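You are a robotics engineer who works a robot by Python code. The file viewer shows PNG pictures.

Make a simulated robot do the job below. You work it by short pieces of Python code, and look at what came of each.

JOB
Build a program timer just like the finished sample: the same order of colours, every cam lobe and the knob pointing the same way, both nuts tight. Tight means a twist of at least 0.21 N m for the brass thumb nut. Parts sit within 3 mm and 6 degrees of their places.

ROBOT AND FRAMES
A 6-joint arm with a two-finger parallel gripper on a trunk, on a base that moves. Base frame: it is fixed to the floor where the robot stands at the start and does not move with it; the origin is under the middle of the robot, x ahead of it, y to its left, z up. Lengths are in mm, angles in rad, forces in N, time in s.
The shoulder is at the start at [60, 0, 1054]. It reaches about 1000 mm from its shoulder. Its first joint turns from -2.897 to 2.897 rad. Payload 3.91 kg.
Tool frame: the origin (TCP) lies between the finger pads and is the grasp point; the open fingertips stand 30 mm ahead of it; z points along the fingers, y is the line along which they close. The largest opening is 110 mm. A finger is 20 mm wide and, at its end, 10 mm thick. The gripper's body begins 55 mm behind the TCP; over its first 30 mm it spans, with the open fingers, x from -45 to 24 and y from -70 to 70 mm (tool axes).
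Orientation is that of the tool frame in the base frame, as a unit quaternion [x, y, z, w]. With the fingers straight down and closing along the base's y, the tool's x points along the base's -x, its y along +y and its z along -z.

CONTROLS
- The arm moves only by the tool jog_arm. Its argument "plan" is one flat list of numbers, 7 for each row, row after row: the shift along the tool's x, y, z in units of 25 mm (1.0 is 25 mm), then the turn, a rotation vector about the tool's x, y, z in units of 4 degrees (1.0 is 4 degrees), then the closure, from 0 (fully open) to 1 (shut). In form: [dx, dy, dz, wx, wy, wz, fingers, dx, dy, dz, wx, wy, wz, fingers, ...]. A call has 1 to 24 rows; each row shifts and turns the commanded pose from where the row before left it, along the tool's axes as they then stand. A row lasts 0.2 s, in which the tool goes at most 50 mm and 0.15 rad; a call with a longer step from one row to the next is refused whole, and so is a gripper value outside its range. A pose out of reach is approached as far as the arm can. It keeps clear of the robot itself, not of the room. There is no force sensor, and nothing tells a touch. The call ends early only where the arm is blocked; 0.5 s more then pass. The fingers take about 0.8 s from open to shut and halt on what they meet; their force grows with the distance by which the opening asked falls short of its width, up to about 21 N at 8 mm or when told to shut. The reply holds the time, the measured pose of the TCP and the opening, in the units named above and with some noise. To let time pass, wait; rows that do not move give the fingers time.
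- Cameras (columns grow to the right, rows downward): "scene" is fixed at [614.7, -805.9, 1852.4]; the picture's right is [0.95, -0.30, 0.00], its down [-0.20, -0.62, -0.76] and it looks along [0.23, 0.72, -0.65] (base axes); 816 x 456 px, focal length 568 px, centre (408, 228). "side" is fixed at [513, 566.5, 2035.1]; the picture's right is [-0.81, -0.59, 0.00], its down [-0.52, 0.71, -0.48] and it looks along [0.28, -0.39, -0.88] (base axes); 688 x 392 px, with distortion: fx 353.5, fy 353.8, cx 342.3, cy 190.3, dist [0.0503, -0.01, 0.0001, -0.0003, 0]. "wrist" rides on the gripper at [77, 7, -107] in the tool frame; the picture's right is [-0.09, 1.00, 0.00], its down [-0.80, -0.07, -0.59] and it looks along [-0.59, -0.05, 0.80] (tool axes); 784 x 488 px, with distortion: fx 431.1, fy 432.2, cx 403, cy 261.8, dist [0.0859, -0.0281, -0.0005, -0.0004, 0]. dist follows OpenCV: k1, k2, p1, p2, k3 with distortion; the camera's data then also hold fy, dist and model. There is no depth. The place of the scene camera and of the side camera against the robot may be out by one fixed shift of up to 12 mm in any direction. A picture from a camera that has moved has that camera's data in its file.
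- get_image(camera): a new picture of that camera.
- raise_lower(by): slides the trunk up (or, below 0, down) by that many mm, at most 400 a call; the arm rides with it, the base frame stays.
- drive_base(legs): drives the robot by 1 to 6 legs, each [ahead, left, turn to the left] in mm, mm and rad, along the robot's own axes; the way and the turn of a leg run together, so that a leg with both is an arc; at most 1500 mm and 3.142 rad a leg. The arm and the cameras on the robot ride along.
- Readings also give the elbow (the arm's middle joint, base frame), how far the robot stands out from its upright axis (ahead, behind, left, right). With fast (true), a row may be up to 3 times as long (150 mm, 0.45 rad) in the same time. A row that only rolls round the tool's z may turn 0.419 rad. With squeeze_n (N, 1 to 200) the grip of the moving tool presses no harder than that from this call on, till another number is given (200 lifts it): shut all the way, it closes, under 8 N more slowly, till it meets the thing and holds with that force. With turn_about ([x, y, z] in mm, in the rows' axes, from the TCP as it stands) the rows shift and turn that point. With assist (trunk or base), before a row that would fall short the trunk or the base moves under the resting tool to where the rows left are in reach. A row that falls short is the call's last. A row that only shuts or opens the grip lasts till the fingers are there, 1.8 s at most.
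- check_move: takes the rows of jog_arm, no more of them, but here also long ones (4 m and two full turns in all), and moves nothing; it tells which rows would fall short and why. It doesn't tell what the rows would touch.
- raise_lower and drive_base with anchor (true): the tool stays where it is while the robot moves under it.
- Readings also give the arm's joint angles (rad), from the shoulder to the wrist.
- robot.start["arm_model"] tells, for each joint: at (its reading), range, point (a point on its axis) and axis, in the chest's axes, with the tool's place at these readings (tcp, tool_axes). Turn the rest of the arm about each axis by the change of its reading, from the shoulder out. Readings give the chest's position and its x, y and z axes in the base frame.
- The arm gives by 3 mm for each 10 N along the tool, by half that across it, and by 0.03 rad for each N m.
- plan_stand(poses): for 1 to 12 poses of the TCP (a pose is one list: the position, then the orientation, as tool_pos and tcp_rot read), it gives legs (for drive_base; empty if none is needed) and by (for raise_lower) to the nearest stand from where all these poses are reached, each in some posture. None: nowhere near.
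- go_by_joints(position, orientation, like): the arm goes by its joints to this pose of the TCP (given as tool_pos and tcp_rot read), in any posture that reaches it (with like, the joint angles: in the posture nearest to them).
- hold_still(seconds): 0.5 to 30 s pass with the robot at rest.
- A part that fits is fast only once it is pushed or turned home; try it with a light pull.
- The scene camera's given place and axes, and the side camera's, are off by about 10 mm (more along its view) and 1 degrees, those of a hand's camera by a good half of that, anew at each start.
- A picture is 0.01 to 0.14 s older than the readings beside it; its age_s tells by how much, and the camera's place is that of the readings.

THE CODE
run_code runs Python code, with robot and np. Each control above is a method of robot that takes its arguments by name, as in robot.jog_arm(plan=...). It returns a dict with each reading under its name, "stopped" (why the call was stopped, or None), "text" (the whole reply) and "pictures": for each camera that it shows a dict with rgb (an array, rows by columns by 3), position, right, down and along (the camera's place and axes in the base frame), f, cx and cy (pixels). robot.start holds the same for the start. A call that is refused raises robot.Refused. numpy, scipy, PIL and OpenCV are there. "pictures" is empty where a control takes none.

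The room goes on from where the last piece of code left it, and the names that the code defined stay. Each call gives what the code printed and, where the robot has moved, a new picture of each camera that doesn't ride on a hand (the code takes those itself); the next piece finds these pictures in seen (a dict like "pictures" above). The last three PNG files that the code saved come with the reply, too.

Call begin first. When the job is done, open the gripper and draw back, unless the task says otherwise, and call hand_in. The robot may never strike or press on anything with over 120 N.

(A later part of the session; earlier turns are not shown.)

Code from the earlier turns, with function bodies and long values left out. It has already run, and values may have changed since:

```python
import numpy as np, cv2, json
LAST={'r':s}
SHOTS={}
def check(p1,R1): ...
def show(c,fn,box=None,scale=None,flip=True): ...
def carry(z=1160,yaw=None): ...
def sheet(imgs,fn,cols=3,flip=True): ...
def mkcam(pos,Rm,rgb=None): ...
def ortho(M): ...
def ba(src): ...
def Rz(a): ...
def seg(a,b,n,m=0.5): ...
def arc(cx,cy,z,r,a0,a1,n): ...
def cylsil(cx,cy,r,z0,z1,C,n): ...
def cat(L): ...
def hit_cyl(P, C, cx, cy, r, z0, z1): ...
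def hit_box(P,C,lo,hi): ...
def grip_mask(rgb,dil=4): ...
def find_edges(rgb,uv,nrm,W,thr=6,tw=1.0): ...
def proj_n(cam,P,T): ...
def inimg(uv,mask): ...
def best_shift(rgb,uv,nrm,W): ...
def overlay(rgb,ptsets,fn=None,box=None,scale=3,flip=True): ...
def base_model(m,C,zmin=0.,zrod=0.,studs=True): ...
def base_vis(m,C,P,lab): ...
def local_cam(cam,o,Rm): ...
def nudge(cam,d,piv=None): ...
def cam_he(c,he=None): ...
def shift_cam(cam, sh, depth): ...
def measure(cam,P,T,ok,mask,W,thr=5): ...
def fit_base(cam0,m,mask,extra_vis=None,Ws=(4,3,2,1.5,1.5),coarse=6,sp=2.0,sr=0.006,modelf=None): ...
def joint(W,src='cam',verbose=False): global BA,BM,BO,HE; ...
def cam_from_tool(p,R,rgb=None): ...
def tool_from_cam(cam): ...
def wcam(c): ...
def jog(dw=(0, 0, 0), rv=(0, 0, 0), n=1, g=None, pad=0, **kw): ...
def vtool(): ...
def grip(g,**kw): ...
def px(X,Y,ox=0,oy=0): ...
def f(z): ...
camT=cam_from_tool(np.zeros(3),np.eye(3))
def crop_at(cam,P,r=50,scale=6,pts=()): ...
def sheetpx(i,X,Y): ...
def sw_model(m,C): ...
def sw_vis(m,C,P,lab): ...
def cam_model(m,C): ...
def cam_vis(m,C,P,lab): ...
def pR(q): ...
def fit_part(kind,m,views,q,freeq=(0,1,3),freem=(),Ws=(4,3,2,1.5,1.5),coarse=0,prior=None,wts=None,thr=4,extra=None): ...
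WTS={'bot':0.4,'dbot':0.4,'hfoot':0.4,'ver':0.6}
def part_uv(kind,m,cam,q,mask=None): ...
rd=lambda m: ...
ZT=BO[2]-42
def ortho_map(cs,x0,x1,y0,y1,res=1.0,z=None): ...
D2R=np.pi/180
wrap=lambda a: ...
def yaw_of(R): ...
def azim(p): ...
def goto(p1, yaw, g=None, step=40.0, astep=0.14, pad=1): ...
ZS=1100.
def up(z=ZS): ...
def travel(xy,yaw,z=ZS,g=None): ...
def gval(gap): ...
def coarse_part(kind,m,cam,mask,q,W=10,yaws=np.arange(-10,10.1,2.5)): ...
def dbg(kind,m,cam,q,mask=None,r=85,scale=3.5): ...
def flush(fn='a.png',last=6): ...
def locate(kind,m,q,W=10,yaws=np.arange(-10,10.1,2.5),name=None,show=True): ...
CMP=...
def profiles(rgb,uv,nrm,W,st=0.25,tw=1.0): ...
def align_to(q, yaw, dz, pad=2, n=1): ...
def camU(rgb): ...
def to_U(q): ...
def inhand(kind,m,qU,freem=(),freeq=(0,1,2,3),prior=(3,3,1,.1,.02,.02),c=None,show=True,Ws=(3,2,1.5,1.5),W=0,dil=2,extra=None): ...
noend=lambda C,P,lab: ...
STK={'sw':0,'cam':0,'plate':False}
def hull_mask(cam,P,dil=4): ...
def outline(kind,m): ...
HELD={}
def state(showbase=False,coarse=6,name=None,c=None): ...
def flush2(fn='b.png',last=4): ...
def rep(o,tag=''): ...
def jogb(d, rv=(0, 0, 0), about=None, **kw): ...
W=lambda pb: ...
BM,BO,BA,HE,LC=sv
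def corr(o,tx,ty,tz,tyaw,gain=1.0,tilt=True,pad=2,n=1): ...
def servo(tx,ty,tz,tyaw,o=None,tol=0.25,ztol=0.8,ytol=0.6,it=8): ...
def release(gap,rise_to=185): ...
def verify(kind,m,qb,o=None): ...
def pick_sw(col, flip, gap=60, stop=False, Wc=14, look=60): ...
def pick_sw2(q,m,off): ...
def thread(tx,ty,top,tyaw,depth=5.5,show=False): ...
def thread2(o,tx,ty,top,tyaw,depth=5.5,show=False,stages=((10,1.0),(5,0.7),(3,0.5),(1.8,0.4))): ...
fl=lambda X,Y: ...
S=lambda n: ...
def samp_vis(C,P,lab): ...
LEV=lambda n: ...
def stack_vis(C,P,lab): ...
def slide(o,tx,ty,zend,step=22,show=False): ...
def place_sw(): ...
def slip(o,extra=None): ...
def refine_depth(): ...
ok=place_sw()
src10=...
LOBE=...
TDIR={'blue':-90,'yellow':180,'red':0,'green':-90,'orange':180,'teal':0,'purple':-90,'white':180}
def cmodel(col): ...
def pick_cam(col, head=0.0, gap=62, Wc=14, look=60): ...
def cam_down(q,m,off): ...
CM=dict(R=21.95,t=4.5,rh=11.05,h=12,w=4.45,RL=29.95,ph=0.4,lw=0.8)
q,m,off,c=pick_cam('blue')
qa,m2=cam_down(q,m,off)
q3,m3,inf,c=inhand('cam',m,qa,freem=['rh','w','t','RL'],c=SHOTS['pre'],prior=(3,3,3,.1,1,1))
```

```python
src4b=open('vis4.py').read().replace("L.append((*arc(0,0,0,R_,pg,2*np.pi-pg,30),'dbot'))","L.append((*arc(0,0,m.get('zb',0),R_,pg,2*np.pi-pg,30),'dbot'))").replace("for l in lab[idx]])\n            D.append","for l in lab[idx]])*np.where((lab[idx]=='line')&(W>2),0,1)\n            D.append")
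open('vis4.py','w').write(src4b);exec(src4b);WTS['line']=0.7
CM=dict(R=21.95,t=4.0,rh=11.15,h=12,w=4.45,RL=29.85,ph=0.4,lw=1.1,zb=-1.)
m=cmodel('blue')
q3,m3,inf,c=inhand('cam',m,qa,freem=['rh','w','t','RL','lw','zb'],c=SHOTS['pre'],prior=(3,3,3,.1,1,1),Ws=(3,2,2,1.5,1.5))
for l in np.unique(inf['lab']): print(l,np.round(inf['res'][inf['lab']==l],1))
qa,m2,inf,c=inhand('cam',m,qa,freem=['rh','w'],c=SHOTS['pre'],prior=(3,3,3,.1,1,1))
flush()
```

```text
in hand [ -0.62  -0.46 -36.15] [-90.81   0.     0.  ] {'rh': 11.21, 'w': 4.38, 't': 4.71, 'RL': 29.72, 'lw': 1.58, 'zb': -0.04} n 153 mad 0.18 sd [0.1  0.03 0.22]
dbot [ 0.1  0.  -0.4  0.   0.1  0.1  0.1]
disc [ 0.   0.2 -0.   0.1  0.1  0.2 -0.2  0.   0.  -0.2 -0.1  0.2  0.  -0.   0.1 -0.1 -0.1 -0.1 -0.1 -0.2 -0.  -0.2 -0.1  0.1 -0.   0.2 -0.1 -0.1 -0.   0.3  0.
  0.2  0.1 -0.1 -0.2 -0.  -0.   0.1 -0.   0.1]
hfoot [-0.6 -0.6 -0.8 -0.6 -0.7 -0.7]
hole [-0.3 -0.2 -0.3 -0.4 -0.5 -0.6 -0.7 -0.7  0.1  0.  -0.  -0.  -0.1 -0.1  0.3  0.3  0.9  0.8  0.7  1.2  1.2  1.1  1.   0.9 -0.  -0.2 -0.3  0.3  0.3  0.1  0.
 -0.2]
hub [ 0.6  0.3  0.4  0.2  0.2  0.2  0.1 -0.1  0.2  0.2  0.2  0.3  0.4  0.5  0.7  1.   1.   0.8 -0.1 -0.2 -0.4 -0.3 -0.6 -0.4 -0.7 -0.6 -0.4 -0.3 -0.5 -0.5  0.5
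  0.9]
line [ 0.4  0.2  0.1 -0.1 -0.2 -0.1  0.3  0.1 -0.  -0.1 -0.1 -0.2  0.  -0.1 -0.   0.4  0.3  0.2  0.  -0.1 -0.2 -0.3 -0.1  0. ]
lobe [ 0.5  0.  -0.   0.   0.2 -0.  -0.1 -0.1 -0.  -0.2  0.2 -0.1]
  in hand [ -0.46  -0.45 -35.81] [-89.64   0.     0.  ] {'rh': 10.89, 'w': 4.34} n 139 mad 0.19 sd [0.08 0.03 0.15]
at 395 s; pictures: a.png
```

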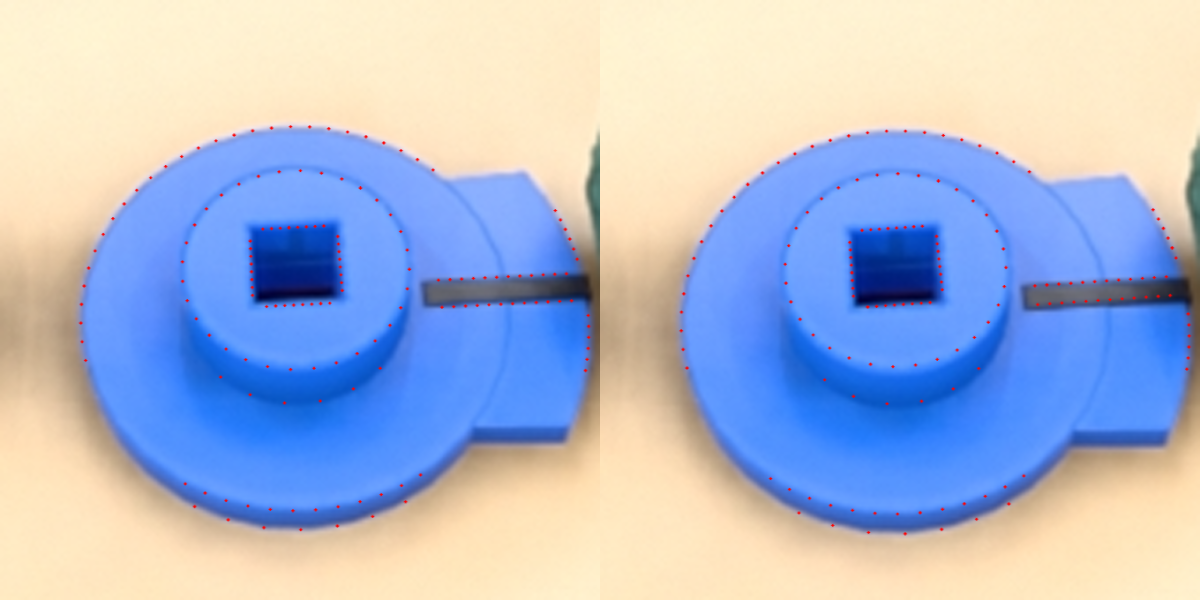

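```python
CM=dict(R=21.95,t=4.2,rh=11.1,h=12,w=4.35,RL=29.8,ph=0.4,lw=1.5,zb=-.6);WTS['hub']=0.3;WTS['hfoot']=0.15
nohub=lambda C,P,lab:(lab!='hfoot')&~((lab=='hub')&(np.abs((P@Rz(HELDYAW[0]).T)[:,1])>8))
HELDYAW=[0.]
def cam_grab(qa,m2):
    grip(gval(27));g=grip(1.0);print('  gap',g);assert 18<g<24,g
    jog([0,0,25],n=3,pad=1);HELDYAW[0]=qa[3]
    qU=np.r_[qa[0],0,qa[2:]]
    qU,m3,inf,c=inhand('cam',m2,qU,freem=['w'],freeq=(0,1,3),extra=nohub,W=4)
    qf,_,inf2,c=inhand('cam',m3,qU,freeq=(0,1,2,3),prior=(3,3,3,.1,1,1),extra=nohub,c=c,show=False)
    assert inf['mad']<0.45
    HELD.clear();HELD.update(kind='cam',m=m3,q=qU,extra=nohub);return c
m=cmodel('blue')
qa,m2,inf,c=inhand('cam',m,qa,freem=['rh','w'],c=SHOTS['pre'],prior=(3,3,3,.1,1,1),Ws=(3,2,2,1.5,1.5))
c=cam_grab(qa,m2);flush();show(c,'b.png')
```

```text
in hand [ -0.54  -0.44 -35.79] [-90.78   0.     0.  ] {'rh': 11.09, 'w': 4.33} n 153 mad 0.18 sd [0.08 0.03 0.14]
  gap 21.7
  in hand [  0.06   0.17 -35.79] [-90.81   0.     0.  ] {'w': 4.45} n 93 mad 0.24 sd [0.04 0.04 0.01]
  in hand [  0.28   0.14 -36.19] [-90.8   0.    0. ] {} n 93 mad 0.23 sd [0.14 0.05 0.24]
at 398 s; pictures: scene, side, a.png, b.png
```

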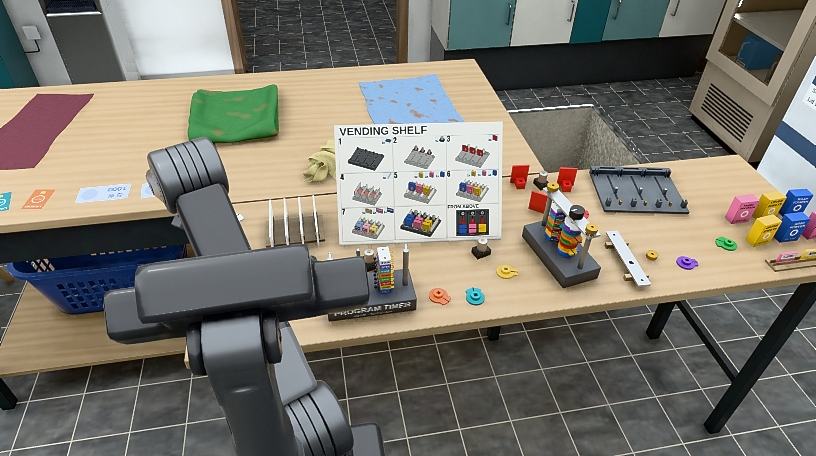

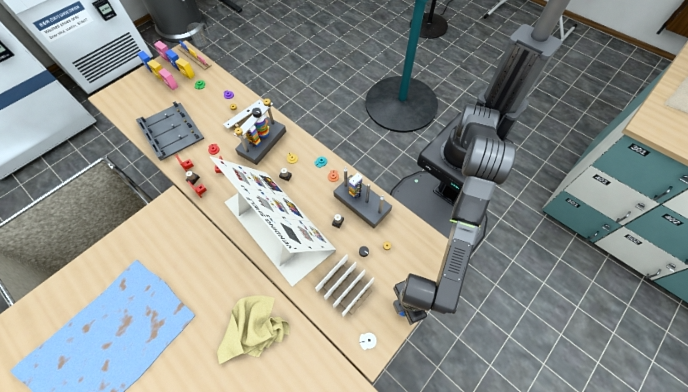

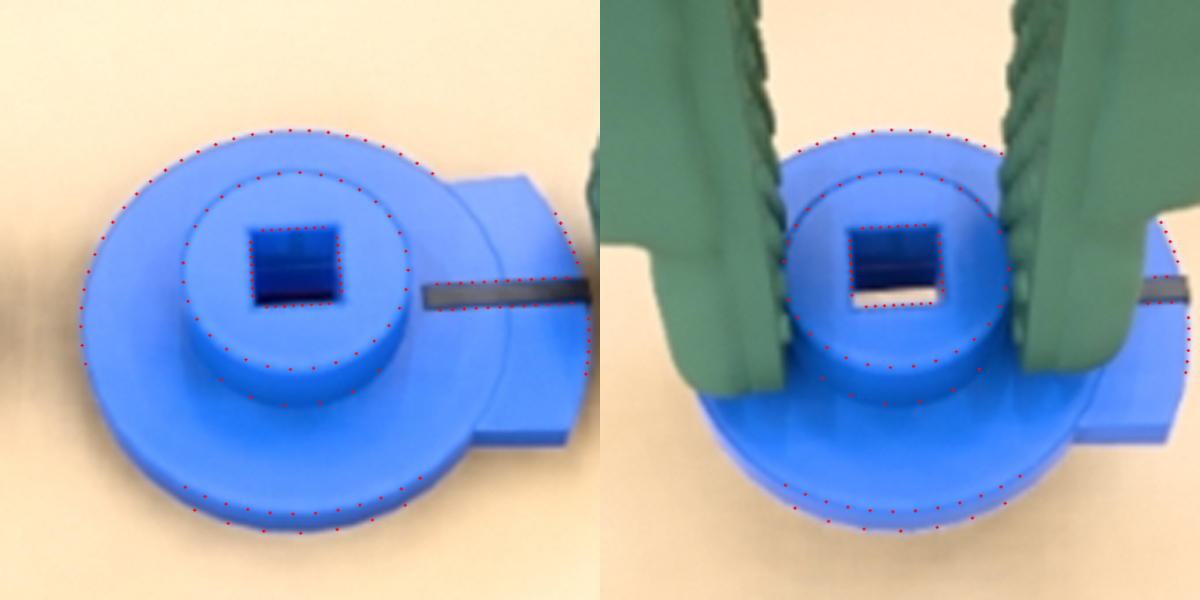

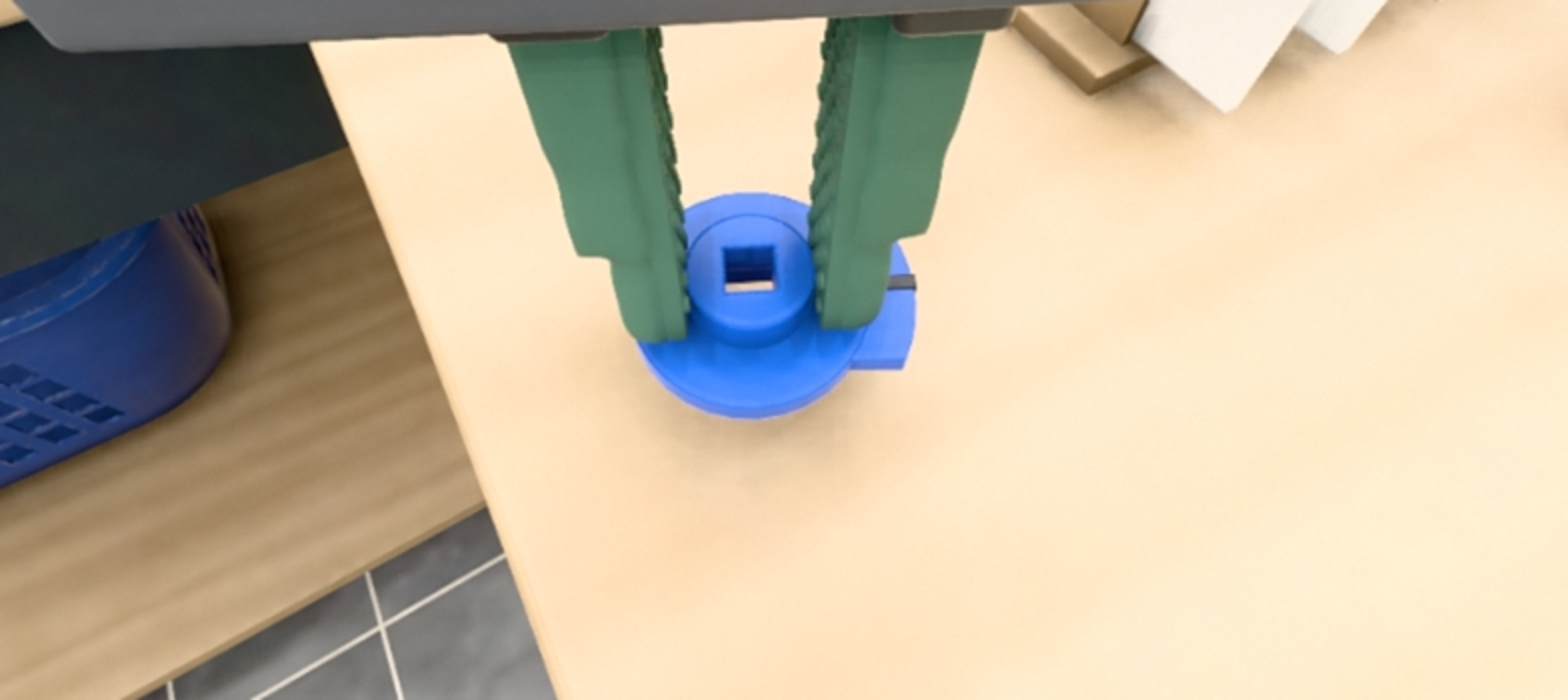

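```python
def hover(tx,ty,top,tyaw,h=22,show=True):
    qU=HELD['q'];yaw=BA+tyaw-qU[3];o_=Rz(tyaw-qU[3])@qU[:3]
    pt=W(np.array([tx,ty,top+h])-o_)
    travel(pt[:2],yaw,z=max(ZS,pt[2]));goto(pt,yaw,pad=2,step=25)
    o=state(show);rep(o,'  hover');print('  slip',slip(o));return o
o=hover(-22,0,125.5,-np.pi/2)
corr(o,-22,0,125.5+8,-np.pi/2);o=state(True);rep(o)
flush2()
```

```text
hover part [-21.35  -0.88 145.49] yaw -90.10 tilt [0.32 0.07] n 114 mad 0.15 sd [0.1  0.07 0.25] d [ 0.1  -0.16  0.31]
  slip [-0.2  -0.    0.31  0.27]
 part [-22.15   0.22 132.87] yaw -90.12 tilt [-0.32  0.25] n 88 mad 0.10 sd [0.11 0.07 0.29] d [-0.04  0.13 -0.36]
at 405 s; pictures: scene, side, b.png
```

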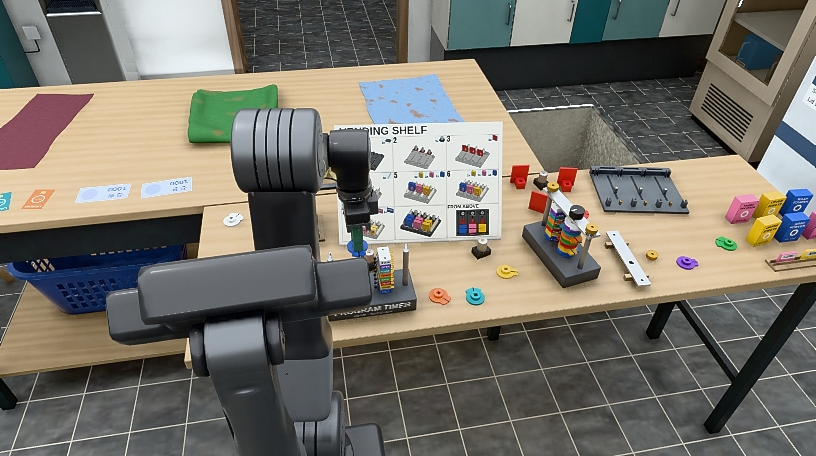

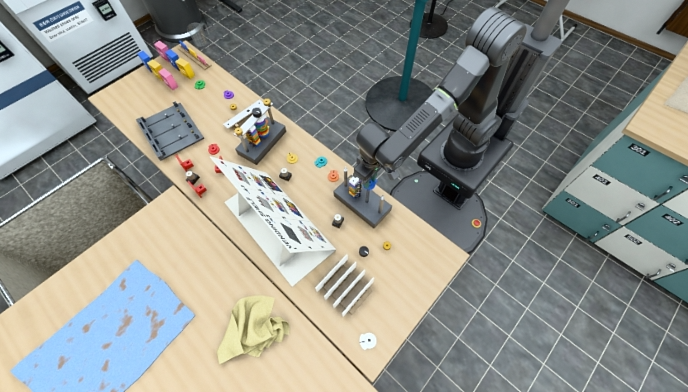

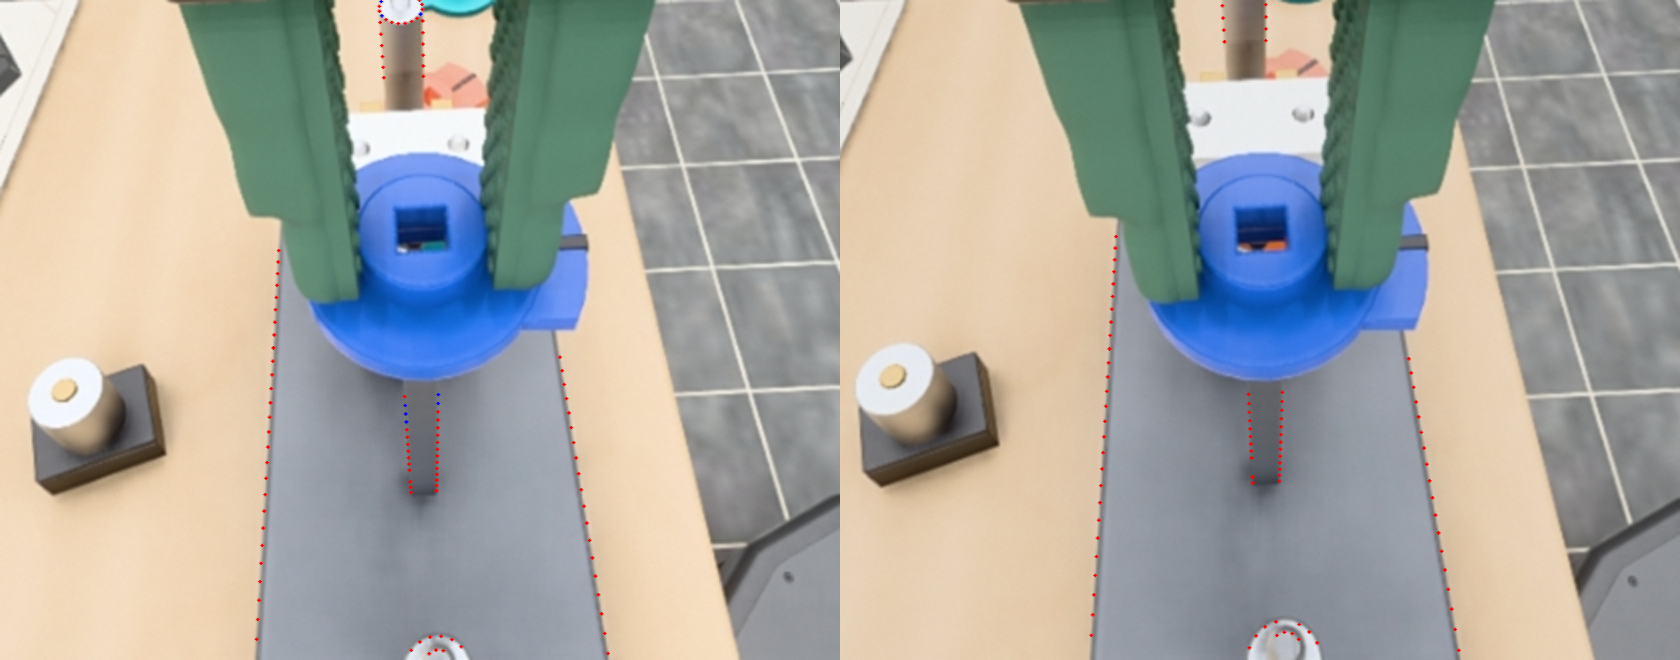

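```python
o,ok=thread2(o,-22,0,125.5,-np.pi/2,depth=6,stages=((4,0.6),(1.8,0.4)));print(ok)
o=state(True);flush2()
```

```text
near part [-21.68  -0.1  129.65] yaw -90.10 tilt [ 0.07 -0.3 ] n 90 mad 0.11 sd [0.1  0.07 0.28] d [-0.23  0.31 -0.18]
  near part [-21.68  -0.24 126.59] yaw -90.12 tilt [0.13 0.27] n 87 mad 0.12 sd [0.09 0.08 0.28] d [-0.45 -0.5  -0.23]
  in lag 0.7 slip -0.15 part [-21.99   0.22 125.46] yaw -90.11 tilt [0.18 0.24] n 88 mad 0.11 sd [0.1  0.07 0.28] d [ 0.09  0.17 -0.17]
  in lag 1.1 slip -0.12 part [-21.85  -0.27 124.13] yaw -90.12 tilt [0.08 0.18] n 85 mad 0.11 sd [0.11 0.09 0.28] d [-0.26 -0.26  1.09]
  in lag 0.8 slip -0.18 part [-21.83   0.24 122.03] yaw -90.11 tilt [0.07 0.2 ] n 83 mad 0.13 sd [0.11 0.09 0.28] d [ 0.36 -0.39  1.29]
  in lag 0.9 slip -0.17 part [-21.75   0.27 120.33] yaw -90.12 tilt [0.16 0.18] n 85 mad 0.14 sd [0.11 0.08 0.28] d [ 0.43  0.35 -0.2 ]
True
at 409 s; pictures: scene, side, b.png
```

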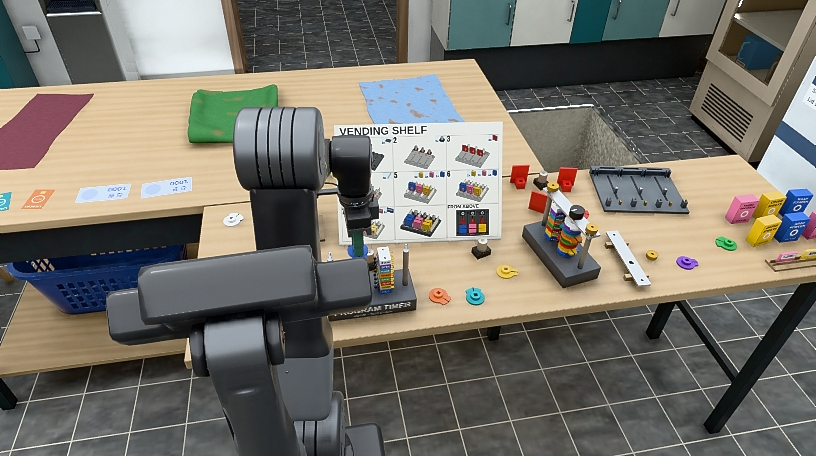

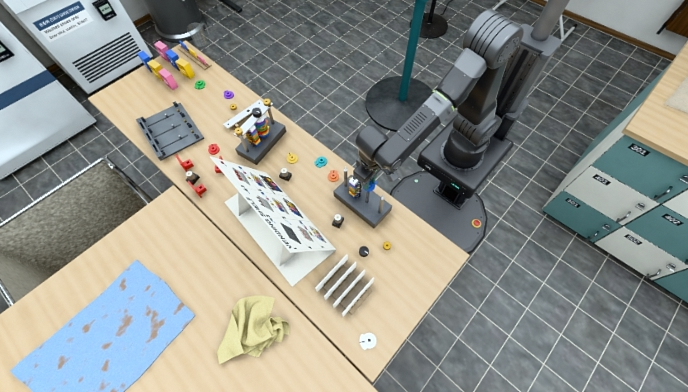

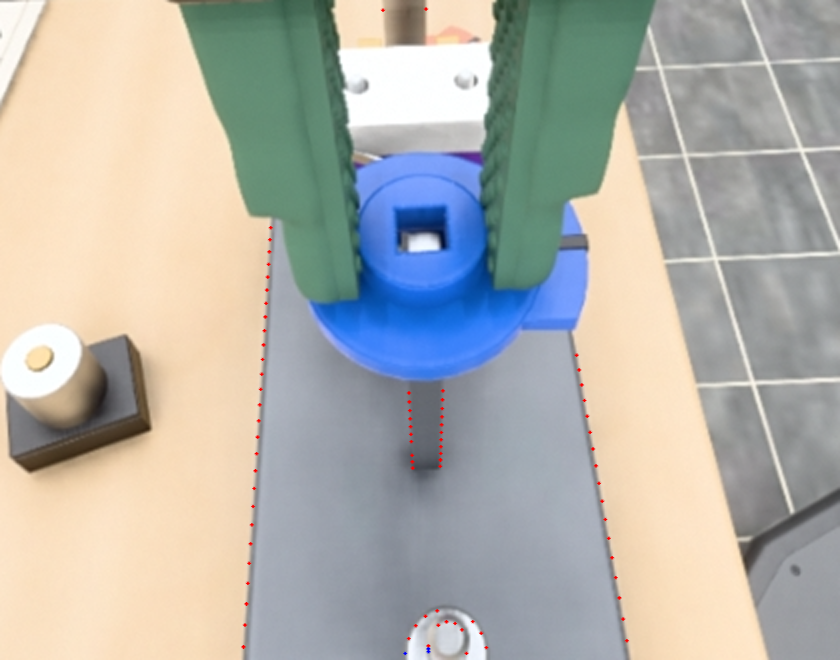

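```python
src11=r'''
nohole=lambda C,P,lab:nohub(C,P,lab)&(lab!='hole')&(lab!='hub')
def cam_finish(o,show=False):
    n=STK['cam'];m=HELD['m'];HELD['extra']=nohole
    o,ok=slide(o,-22,0,max(40,LEV(n)+0.8),show=show)
    if not ok: return False
    release(32,rise_to=195);STK['cam']=n+1
    grip(gval(62));o=state(True);verify('cam',m,np.array([-22,0,LEV(n),TDIR[m['col']]*D2R,0,0.]),o);return True
def place_cam():
    ty=TDIR[HELD['m']['col']]*D2R
    o=hover(-22,0,125.5,ty,show=False);assert o['inf']['mad']<0.4 and o['inf']['n']>60;assert abs(slip(o)[:2]).max()<0.45
    o,ok=thread2(o,-22,0,125.5,ty,depth=6)
    if not ok: return False
    return cam_finish(o)
'''
open('vis11.py','w').write(src11);exec(src11)
print(cam_finish(o,True));flush();flush2()
```

```text
slide part [-21.81  -0.05  98.79] yaw -90.15 tilt [0.03 0.25] n 74 mad 0.12 sd [0.12 0.12 0.27] d [0.81 0.12 1.06]
  slide part [-21.66  -0.38  77.26] yaw -90.19 tilt [-0.14  0.23] n 73 mad 0.13 sd [0.15 0.09 0.23] d [0.54 0.34 0.1 ]
  slide part [-22.38   0.38  54.15] yaw -90.23 tilt [0.28 0.29] n 72 mad 0.15 sd [0.11 0.09 0.21] d [-0.07  0.81 -0.43]
  slide part [-22.24   0.34  40.72] yaw -90.05 tilt [0.47 0.28] n 75 mad 0.15 sd [0.07 0.08 0.18] d [-0.56 -0.72  0.51]
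  SEATED at [-21.88   0.02   0.83] yaw -92.9 expected z 1.8 n 83 mad 0.09
True
at 417 s; pictures: scene, side, a.png, b.png
```

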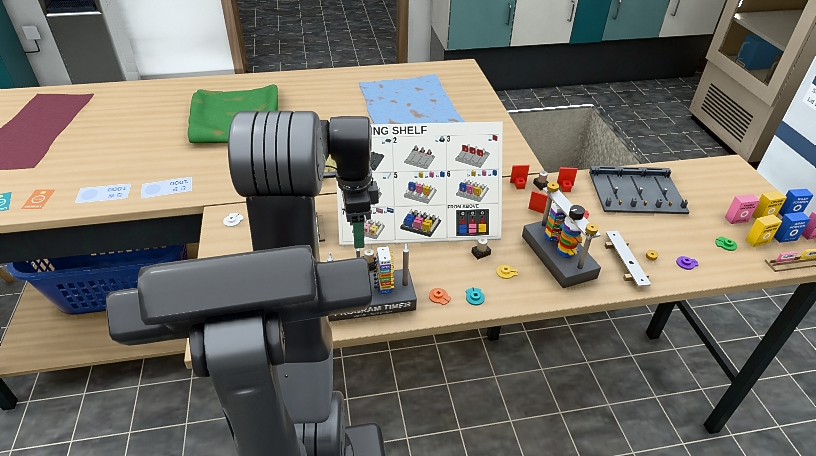

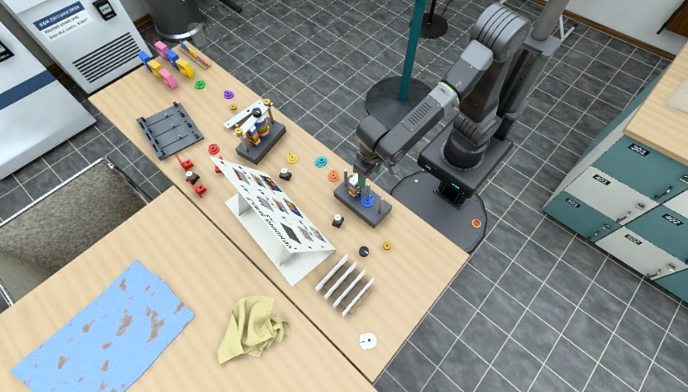

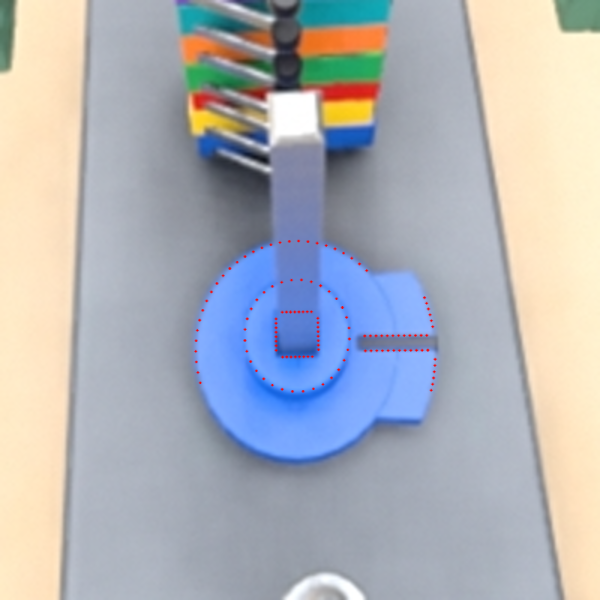

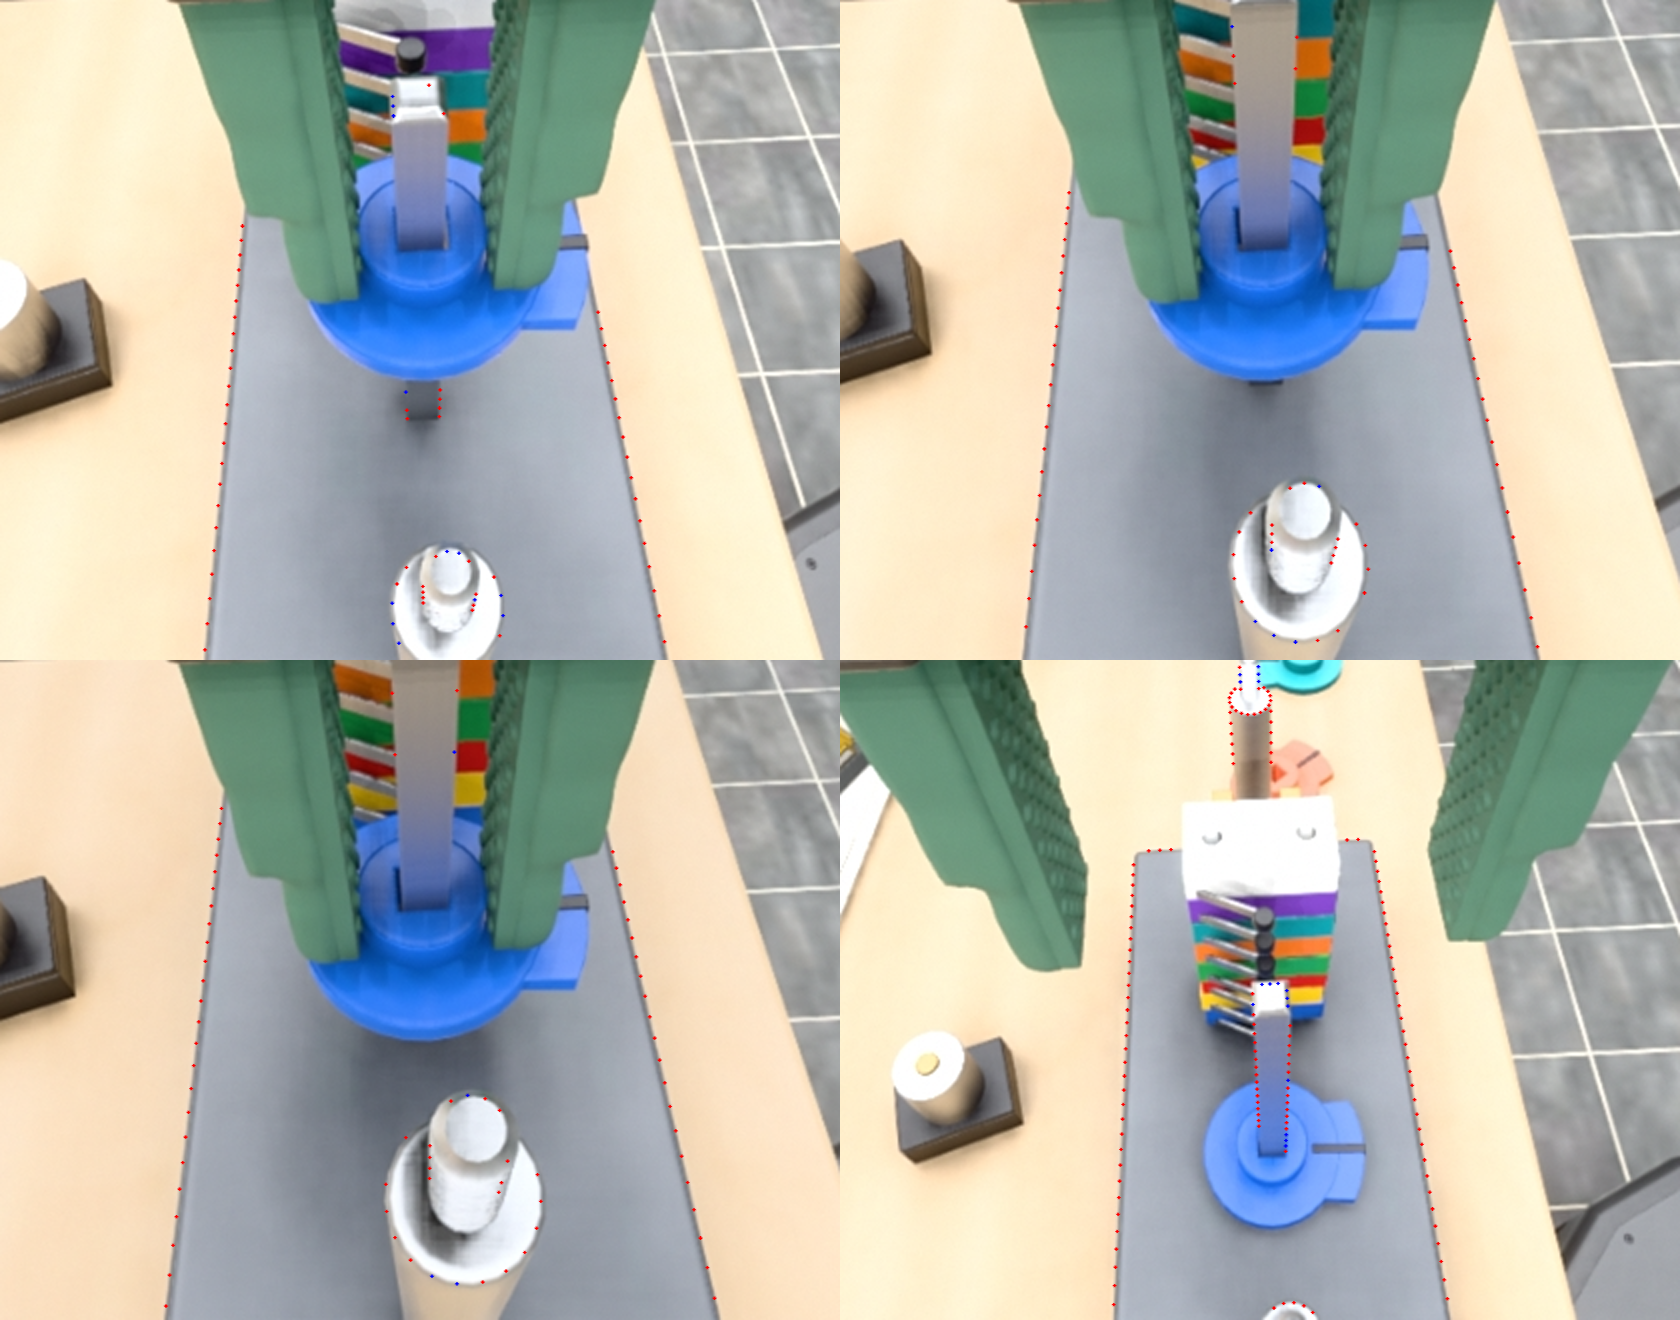

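```python
def get_cam(col,head=0.):
    q,m,off,c=pick_cam(col,head);qa,m2=cam_down(q,m,off);return cam_grab(qa,m2)
c=get_cam('yellow');flush();show(c,'b.png')
```

```text
part [1153.56   44.69  850.82] -23.01 n 130 mad 0.27 sd [0.2  0.1  0.54] in tool [ 0.26  1.92 96.17]
  part [1153.23   45.28  851.32] -23.05 n 131 mad 0.30 sd [0.15 0.08 0.29] in tool [ 0.97 -0.11 50.69]
  part [1153.36   45.02  851.43] -22.98 n 144 mad 0.30 sd [0.09 0.05 0.2 ] in tool [ 0.15  1.08 35.47]
  part [1154.78   45.31  849.95] -22.9 n 144 mad 0.31 sd [0.09 0.05 0.21] in tool [-0.66  0.12 36.25]
  in hand [  0.61   0.12 -36.25] [-179.96    0.      0.  ] {'rh': 11.16, 'w': 4.38} n 144 mad 0.26 sd [0.1  0.04 0.21]
  gap 21.6
  in hand [  1.09  -0.01 -36.25] [-179.89    0.      0.  ] {'w': 4.35} n 100 mad 0.36 sd [0.05 0.04 0.  ]
  in hand [  0.87   0.   -35.76] [-179.87    0.      0.  ] {} n 99 mad 0.30 sd [0.14 0.04 0.28]
at 430 s; pictures: scene, side, a.png, b.png
```

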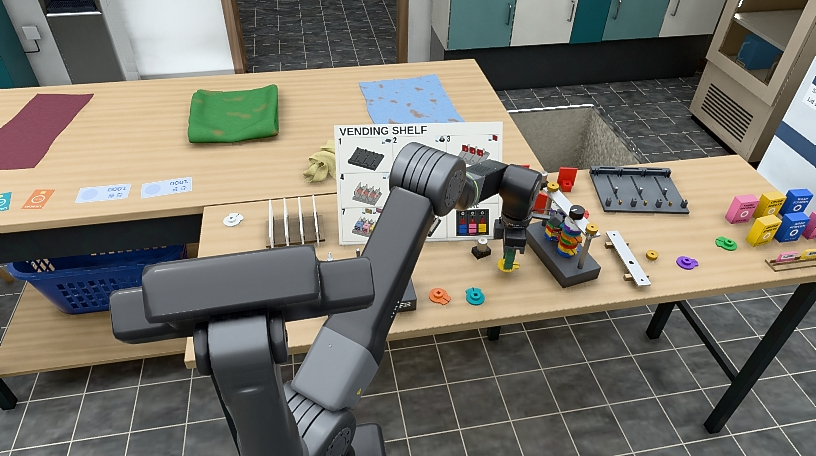

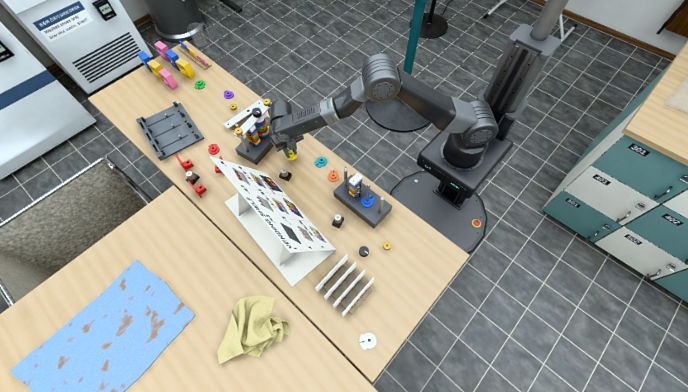

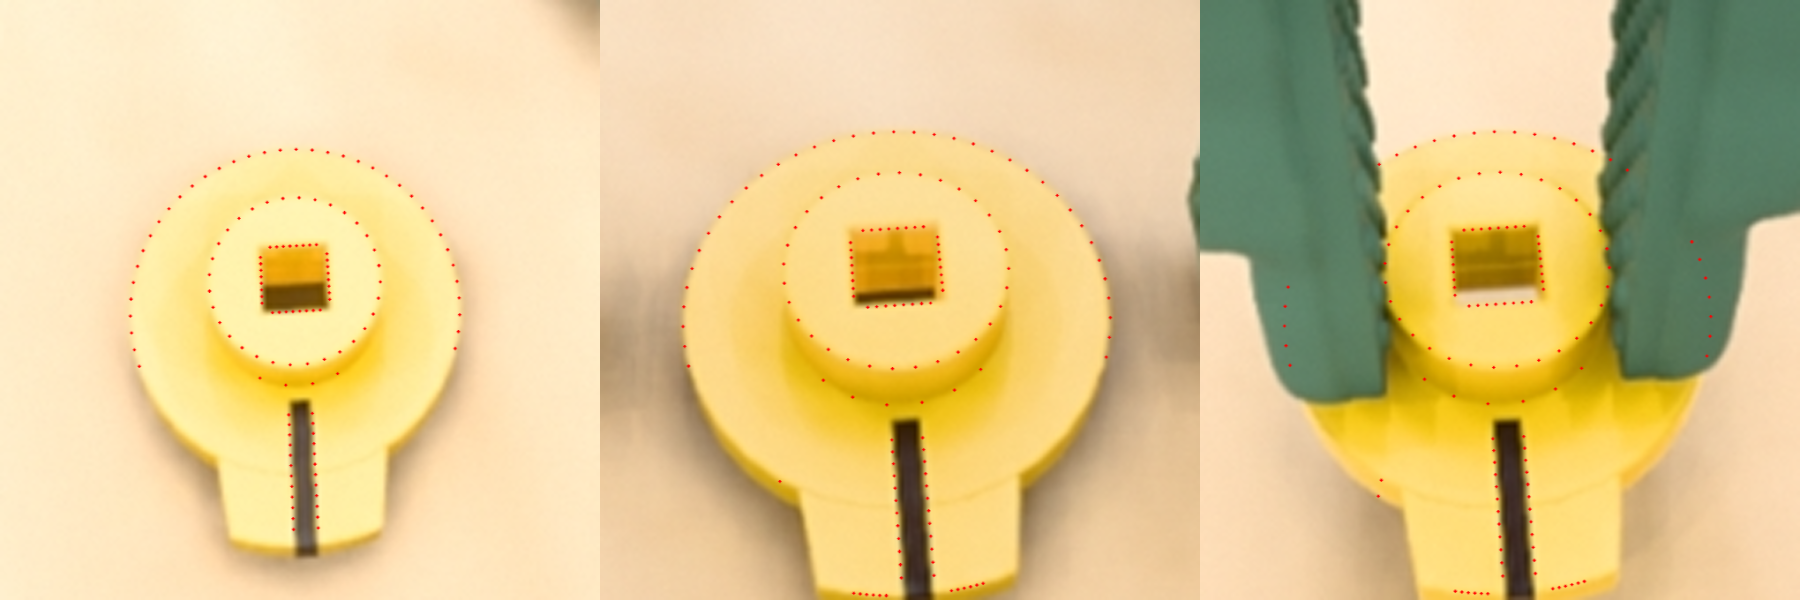

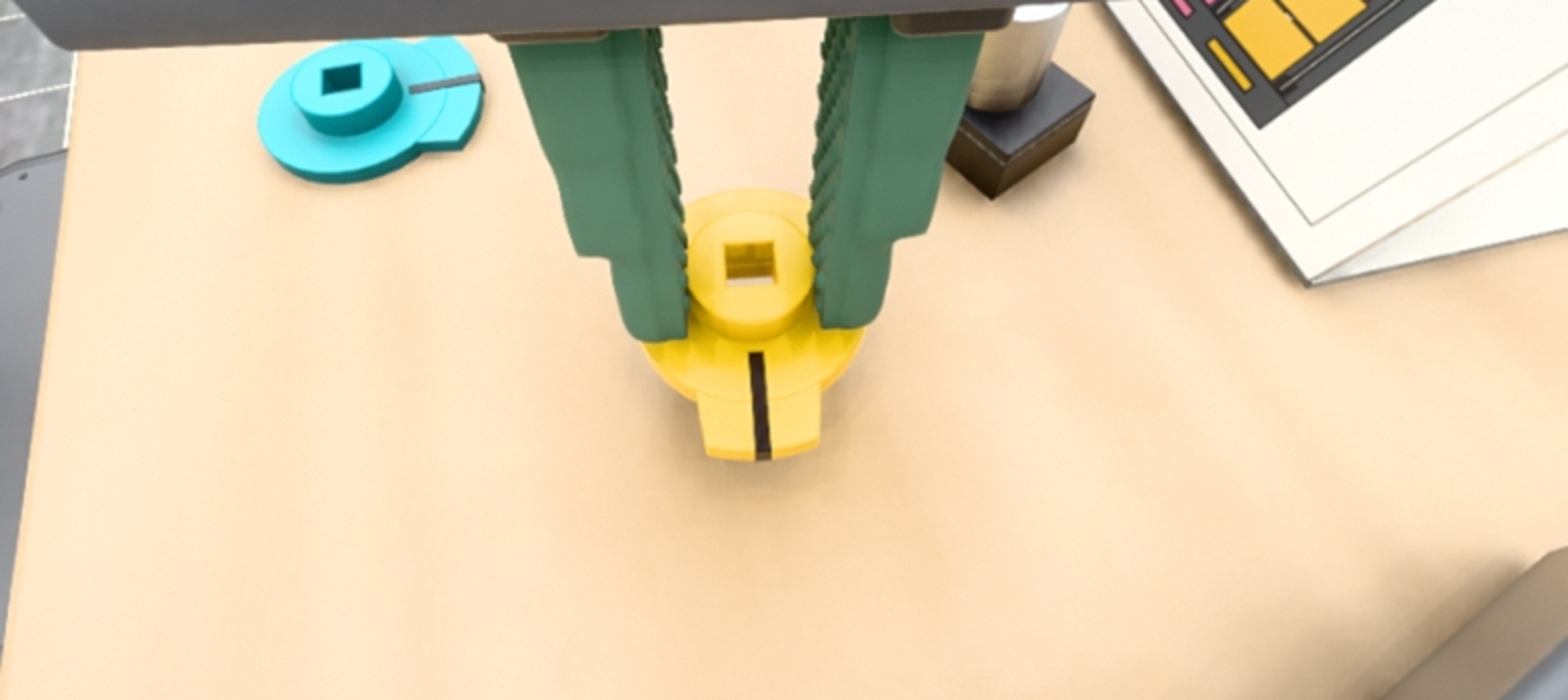

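```python
_gm=grip_mask if 'grip_mask0' not in globals() else grip_mask0
grip_mask0=_gm
def finger_mask(gap,dil):
    m=np.zeros((488,784),bool)
    for sg in(1,-1):
        y0=gap/2+0.2
        for z0,z1,t0,t1,w0,w1 in[(30,8,10.5,11.5,9.5,10),(9,-20,15.5,15.5,10,11),(-20,-50,15.5,17,11,11.5)]:
            P=[[x_*w,sg*(y0+t_),z_] for z_,t,w in((z0,t0,w0),(z1,t1,w1)) for x_ in(-1,1) for t_ in(0,t)]
            m|=hull_mask(camT,np.array(P),dil)
    return m
def grip_mask(rgb,dil=4,gap=None):
    gap=LAST['r']['finger_gap'] if gap is None else gap
    return grip_mask0(rgb,dil)|finger_mask(gap,max(dil-1,1))
im=c['rgb'].copy();fm=finger_mask(21.6,1);im[fm]=(im[fm]*0.6+np.array([100,0,0])).astype(np.uint8);show(im,'c.png')
qU,m3,inf,c=inhand('cam',HELD['m'],HELD['q']+[0,0,.2,0,0,0],freem=['w'],freeq=(0,1,3),extra=nohub);HELD.update(q=qU,m=m3)
print(place_cam());flush();flush2()
```

```text
in hand [  1.01  -0.01 -36.05] [-179.9    0.     0. ] {'w': 4.35} n 97 mad 0.33 sd [0.04 0.04 0.  ]
  hover part [-20.48  -0.08 148.22] yaw 179.76 tilt [0.34 0.06] n 102 mad 0.13 sd [0.1  0.07 0.25] d [-0.41  0.32 -0.05]
  slip [-0.03  0.02 -0.03  0.33]
  near part [-22.72   0.36 134.92] yaw 179.78 tilt [-0.26 -0.34] n 86 mad 0.15 sd [0.11 0.07 0.24] d [ 1.29 -0.32  1.29]
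  near part [-22.52   0.09 130.19] yaw 179.78 tilt [-0.44  0.21] n 78 mad 0.10 sd [0.13 0.06 0.27] d [-0.03 -0.51 -0.08]
  near part [-22.33  -0.24 128.85] yaw 179.78 tilt [-0.46  0.22] n 75 mad 0.10 sd [0.13 0.07 0.27] d [-0.59 -1.14  0.18]
  near part [-22.17  -0.43 127.66] yaw 179.78 tilt [-0.5   0.21] n 75 mad 0.09 sd [0.13 0.07 0.27] d [-0.09 -0.78 -0.19]
  in lag -0.1 slip 0.00 part [-21.74   0.34 125.79] yaw 179.74 tilt [-0.5   0.18] n 73 mad 0.12 sd [0.13 0.07 0.27] d [-0.6  -0.43 -0.66]
  in lag 0.3 slip 0.02 part [-22.33  -0.24 124.36] yaw 179.78 tilt [-0.63  0.16] n 76 mad 0.12 sd [0.14 0.07 0.26] d [ 0.47 -0.41  0.72]
  in lag 0.1 slip 0.01 part [-22.26  -0.37 122.4 ] yaw 179.78 tilt [-0.5  0.2] n 73 mad 0.11 sd [0.14 0.08 0.26] d [ 0.58 -1.15  0.55]
  in lag 0.2 slip -0.00 part [-22.12  -0.33 120.71] yaw 179.78 tilt [-0.52  0.19] n 73 mad 0.11 sd [0.14 0.08 0.26] d [-0.04  0.22  0.37]
  in lag 0.3 slip -0.01 part [-22.05  -0.35 118.95] yaw 179.79 tilt [-0.46  0.17] n 73 mad 0.09 sd [0.12 0.08 0.26] d [0.26 0.64 0.79]
  slide part [-22.17  -0.37  96.68] yaw 179.77 tilt [-0.42  0.19] n 66 mad 0.12 sd [0.13 0.12 0.23] d [-0.09 -0.72 -0.  ]
  slide part [-21.47  -0.12  75.5 ] yaw 179.75 tilt [-0.43  0.13] n 67 mad 0.10 sd [0.13 0.08 0.2 ] d [-0.29 -0.54  1.63]
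  slide part [-22.     0.18  52.56] yaw 179.87 tilt [-0.83  0.13] n 93 mad 0.18 sd [0.07 0.09 0.21] d [-0.8  -0.44  0.24]
  slide part [-22.23  -0.    40.3 ] yaw 179.85 tilt [-0.36  0.08] n 69 mad 0.14 sd [0.07 0.09 0.18] d [-0.12  0.3   1.1 ]
  SEATED at [-22.07   0.03  15.26] yaw 180.0 expected z 14.8 n 81 mad 0.16
True
at 452 s; pictures: scene, side, c.png, a.png, b.png
```

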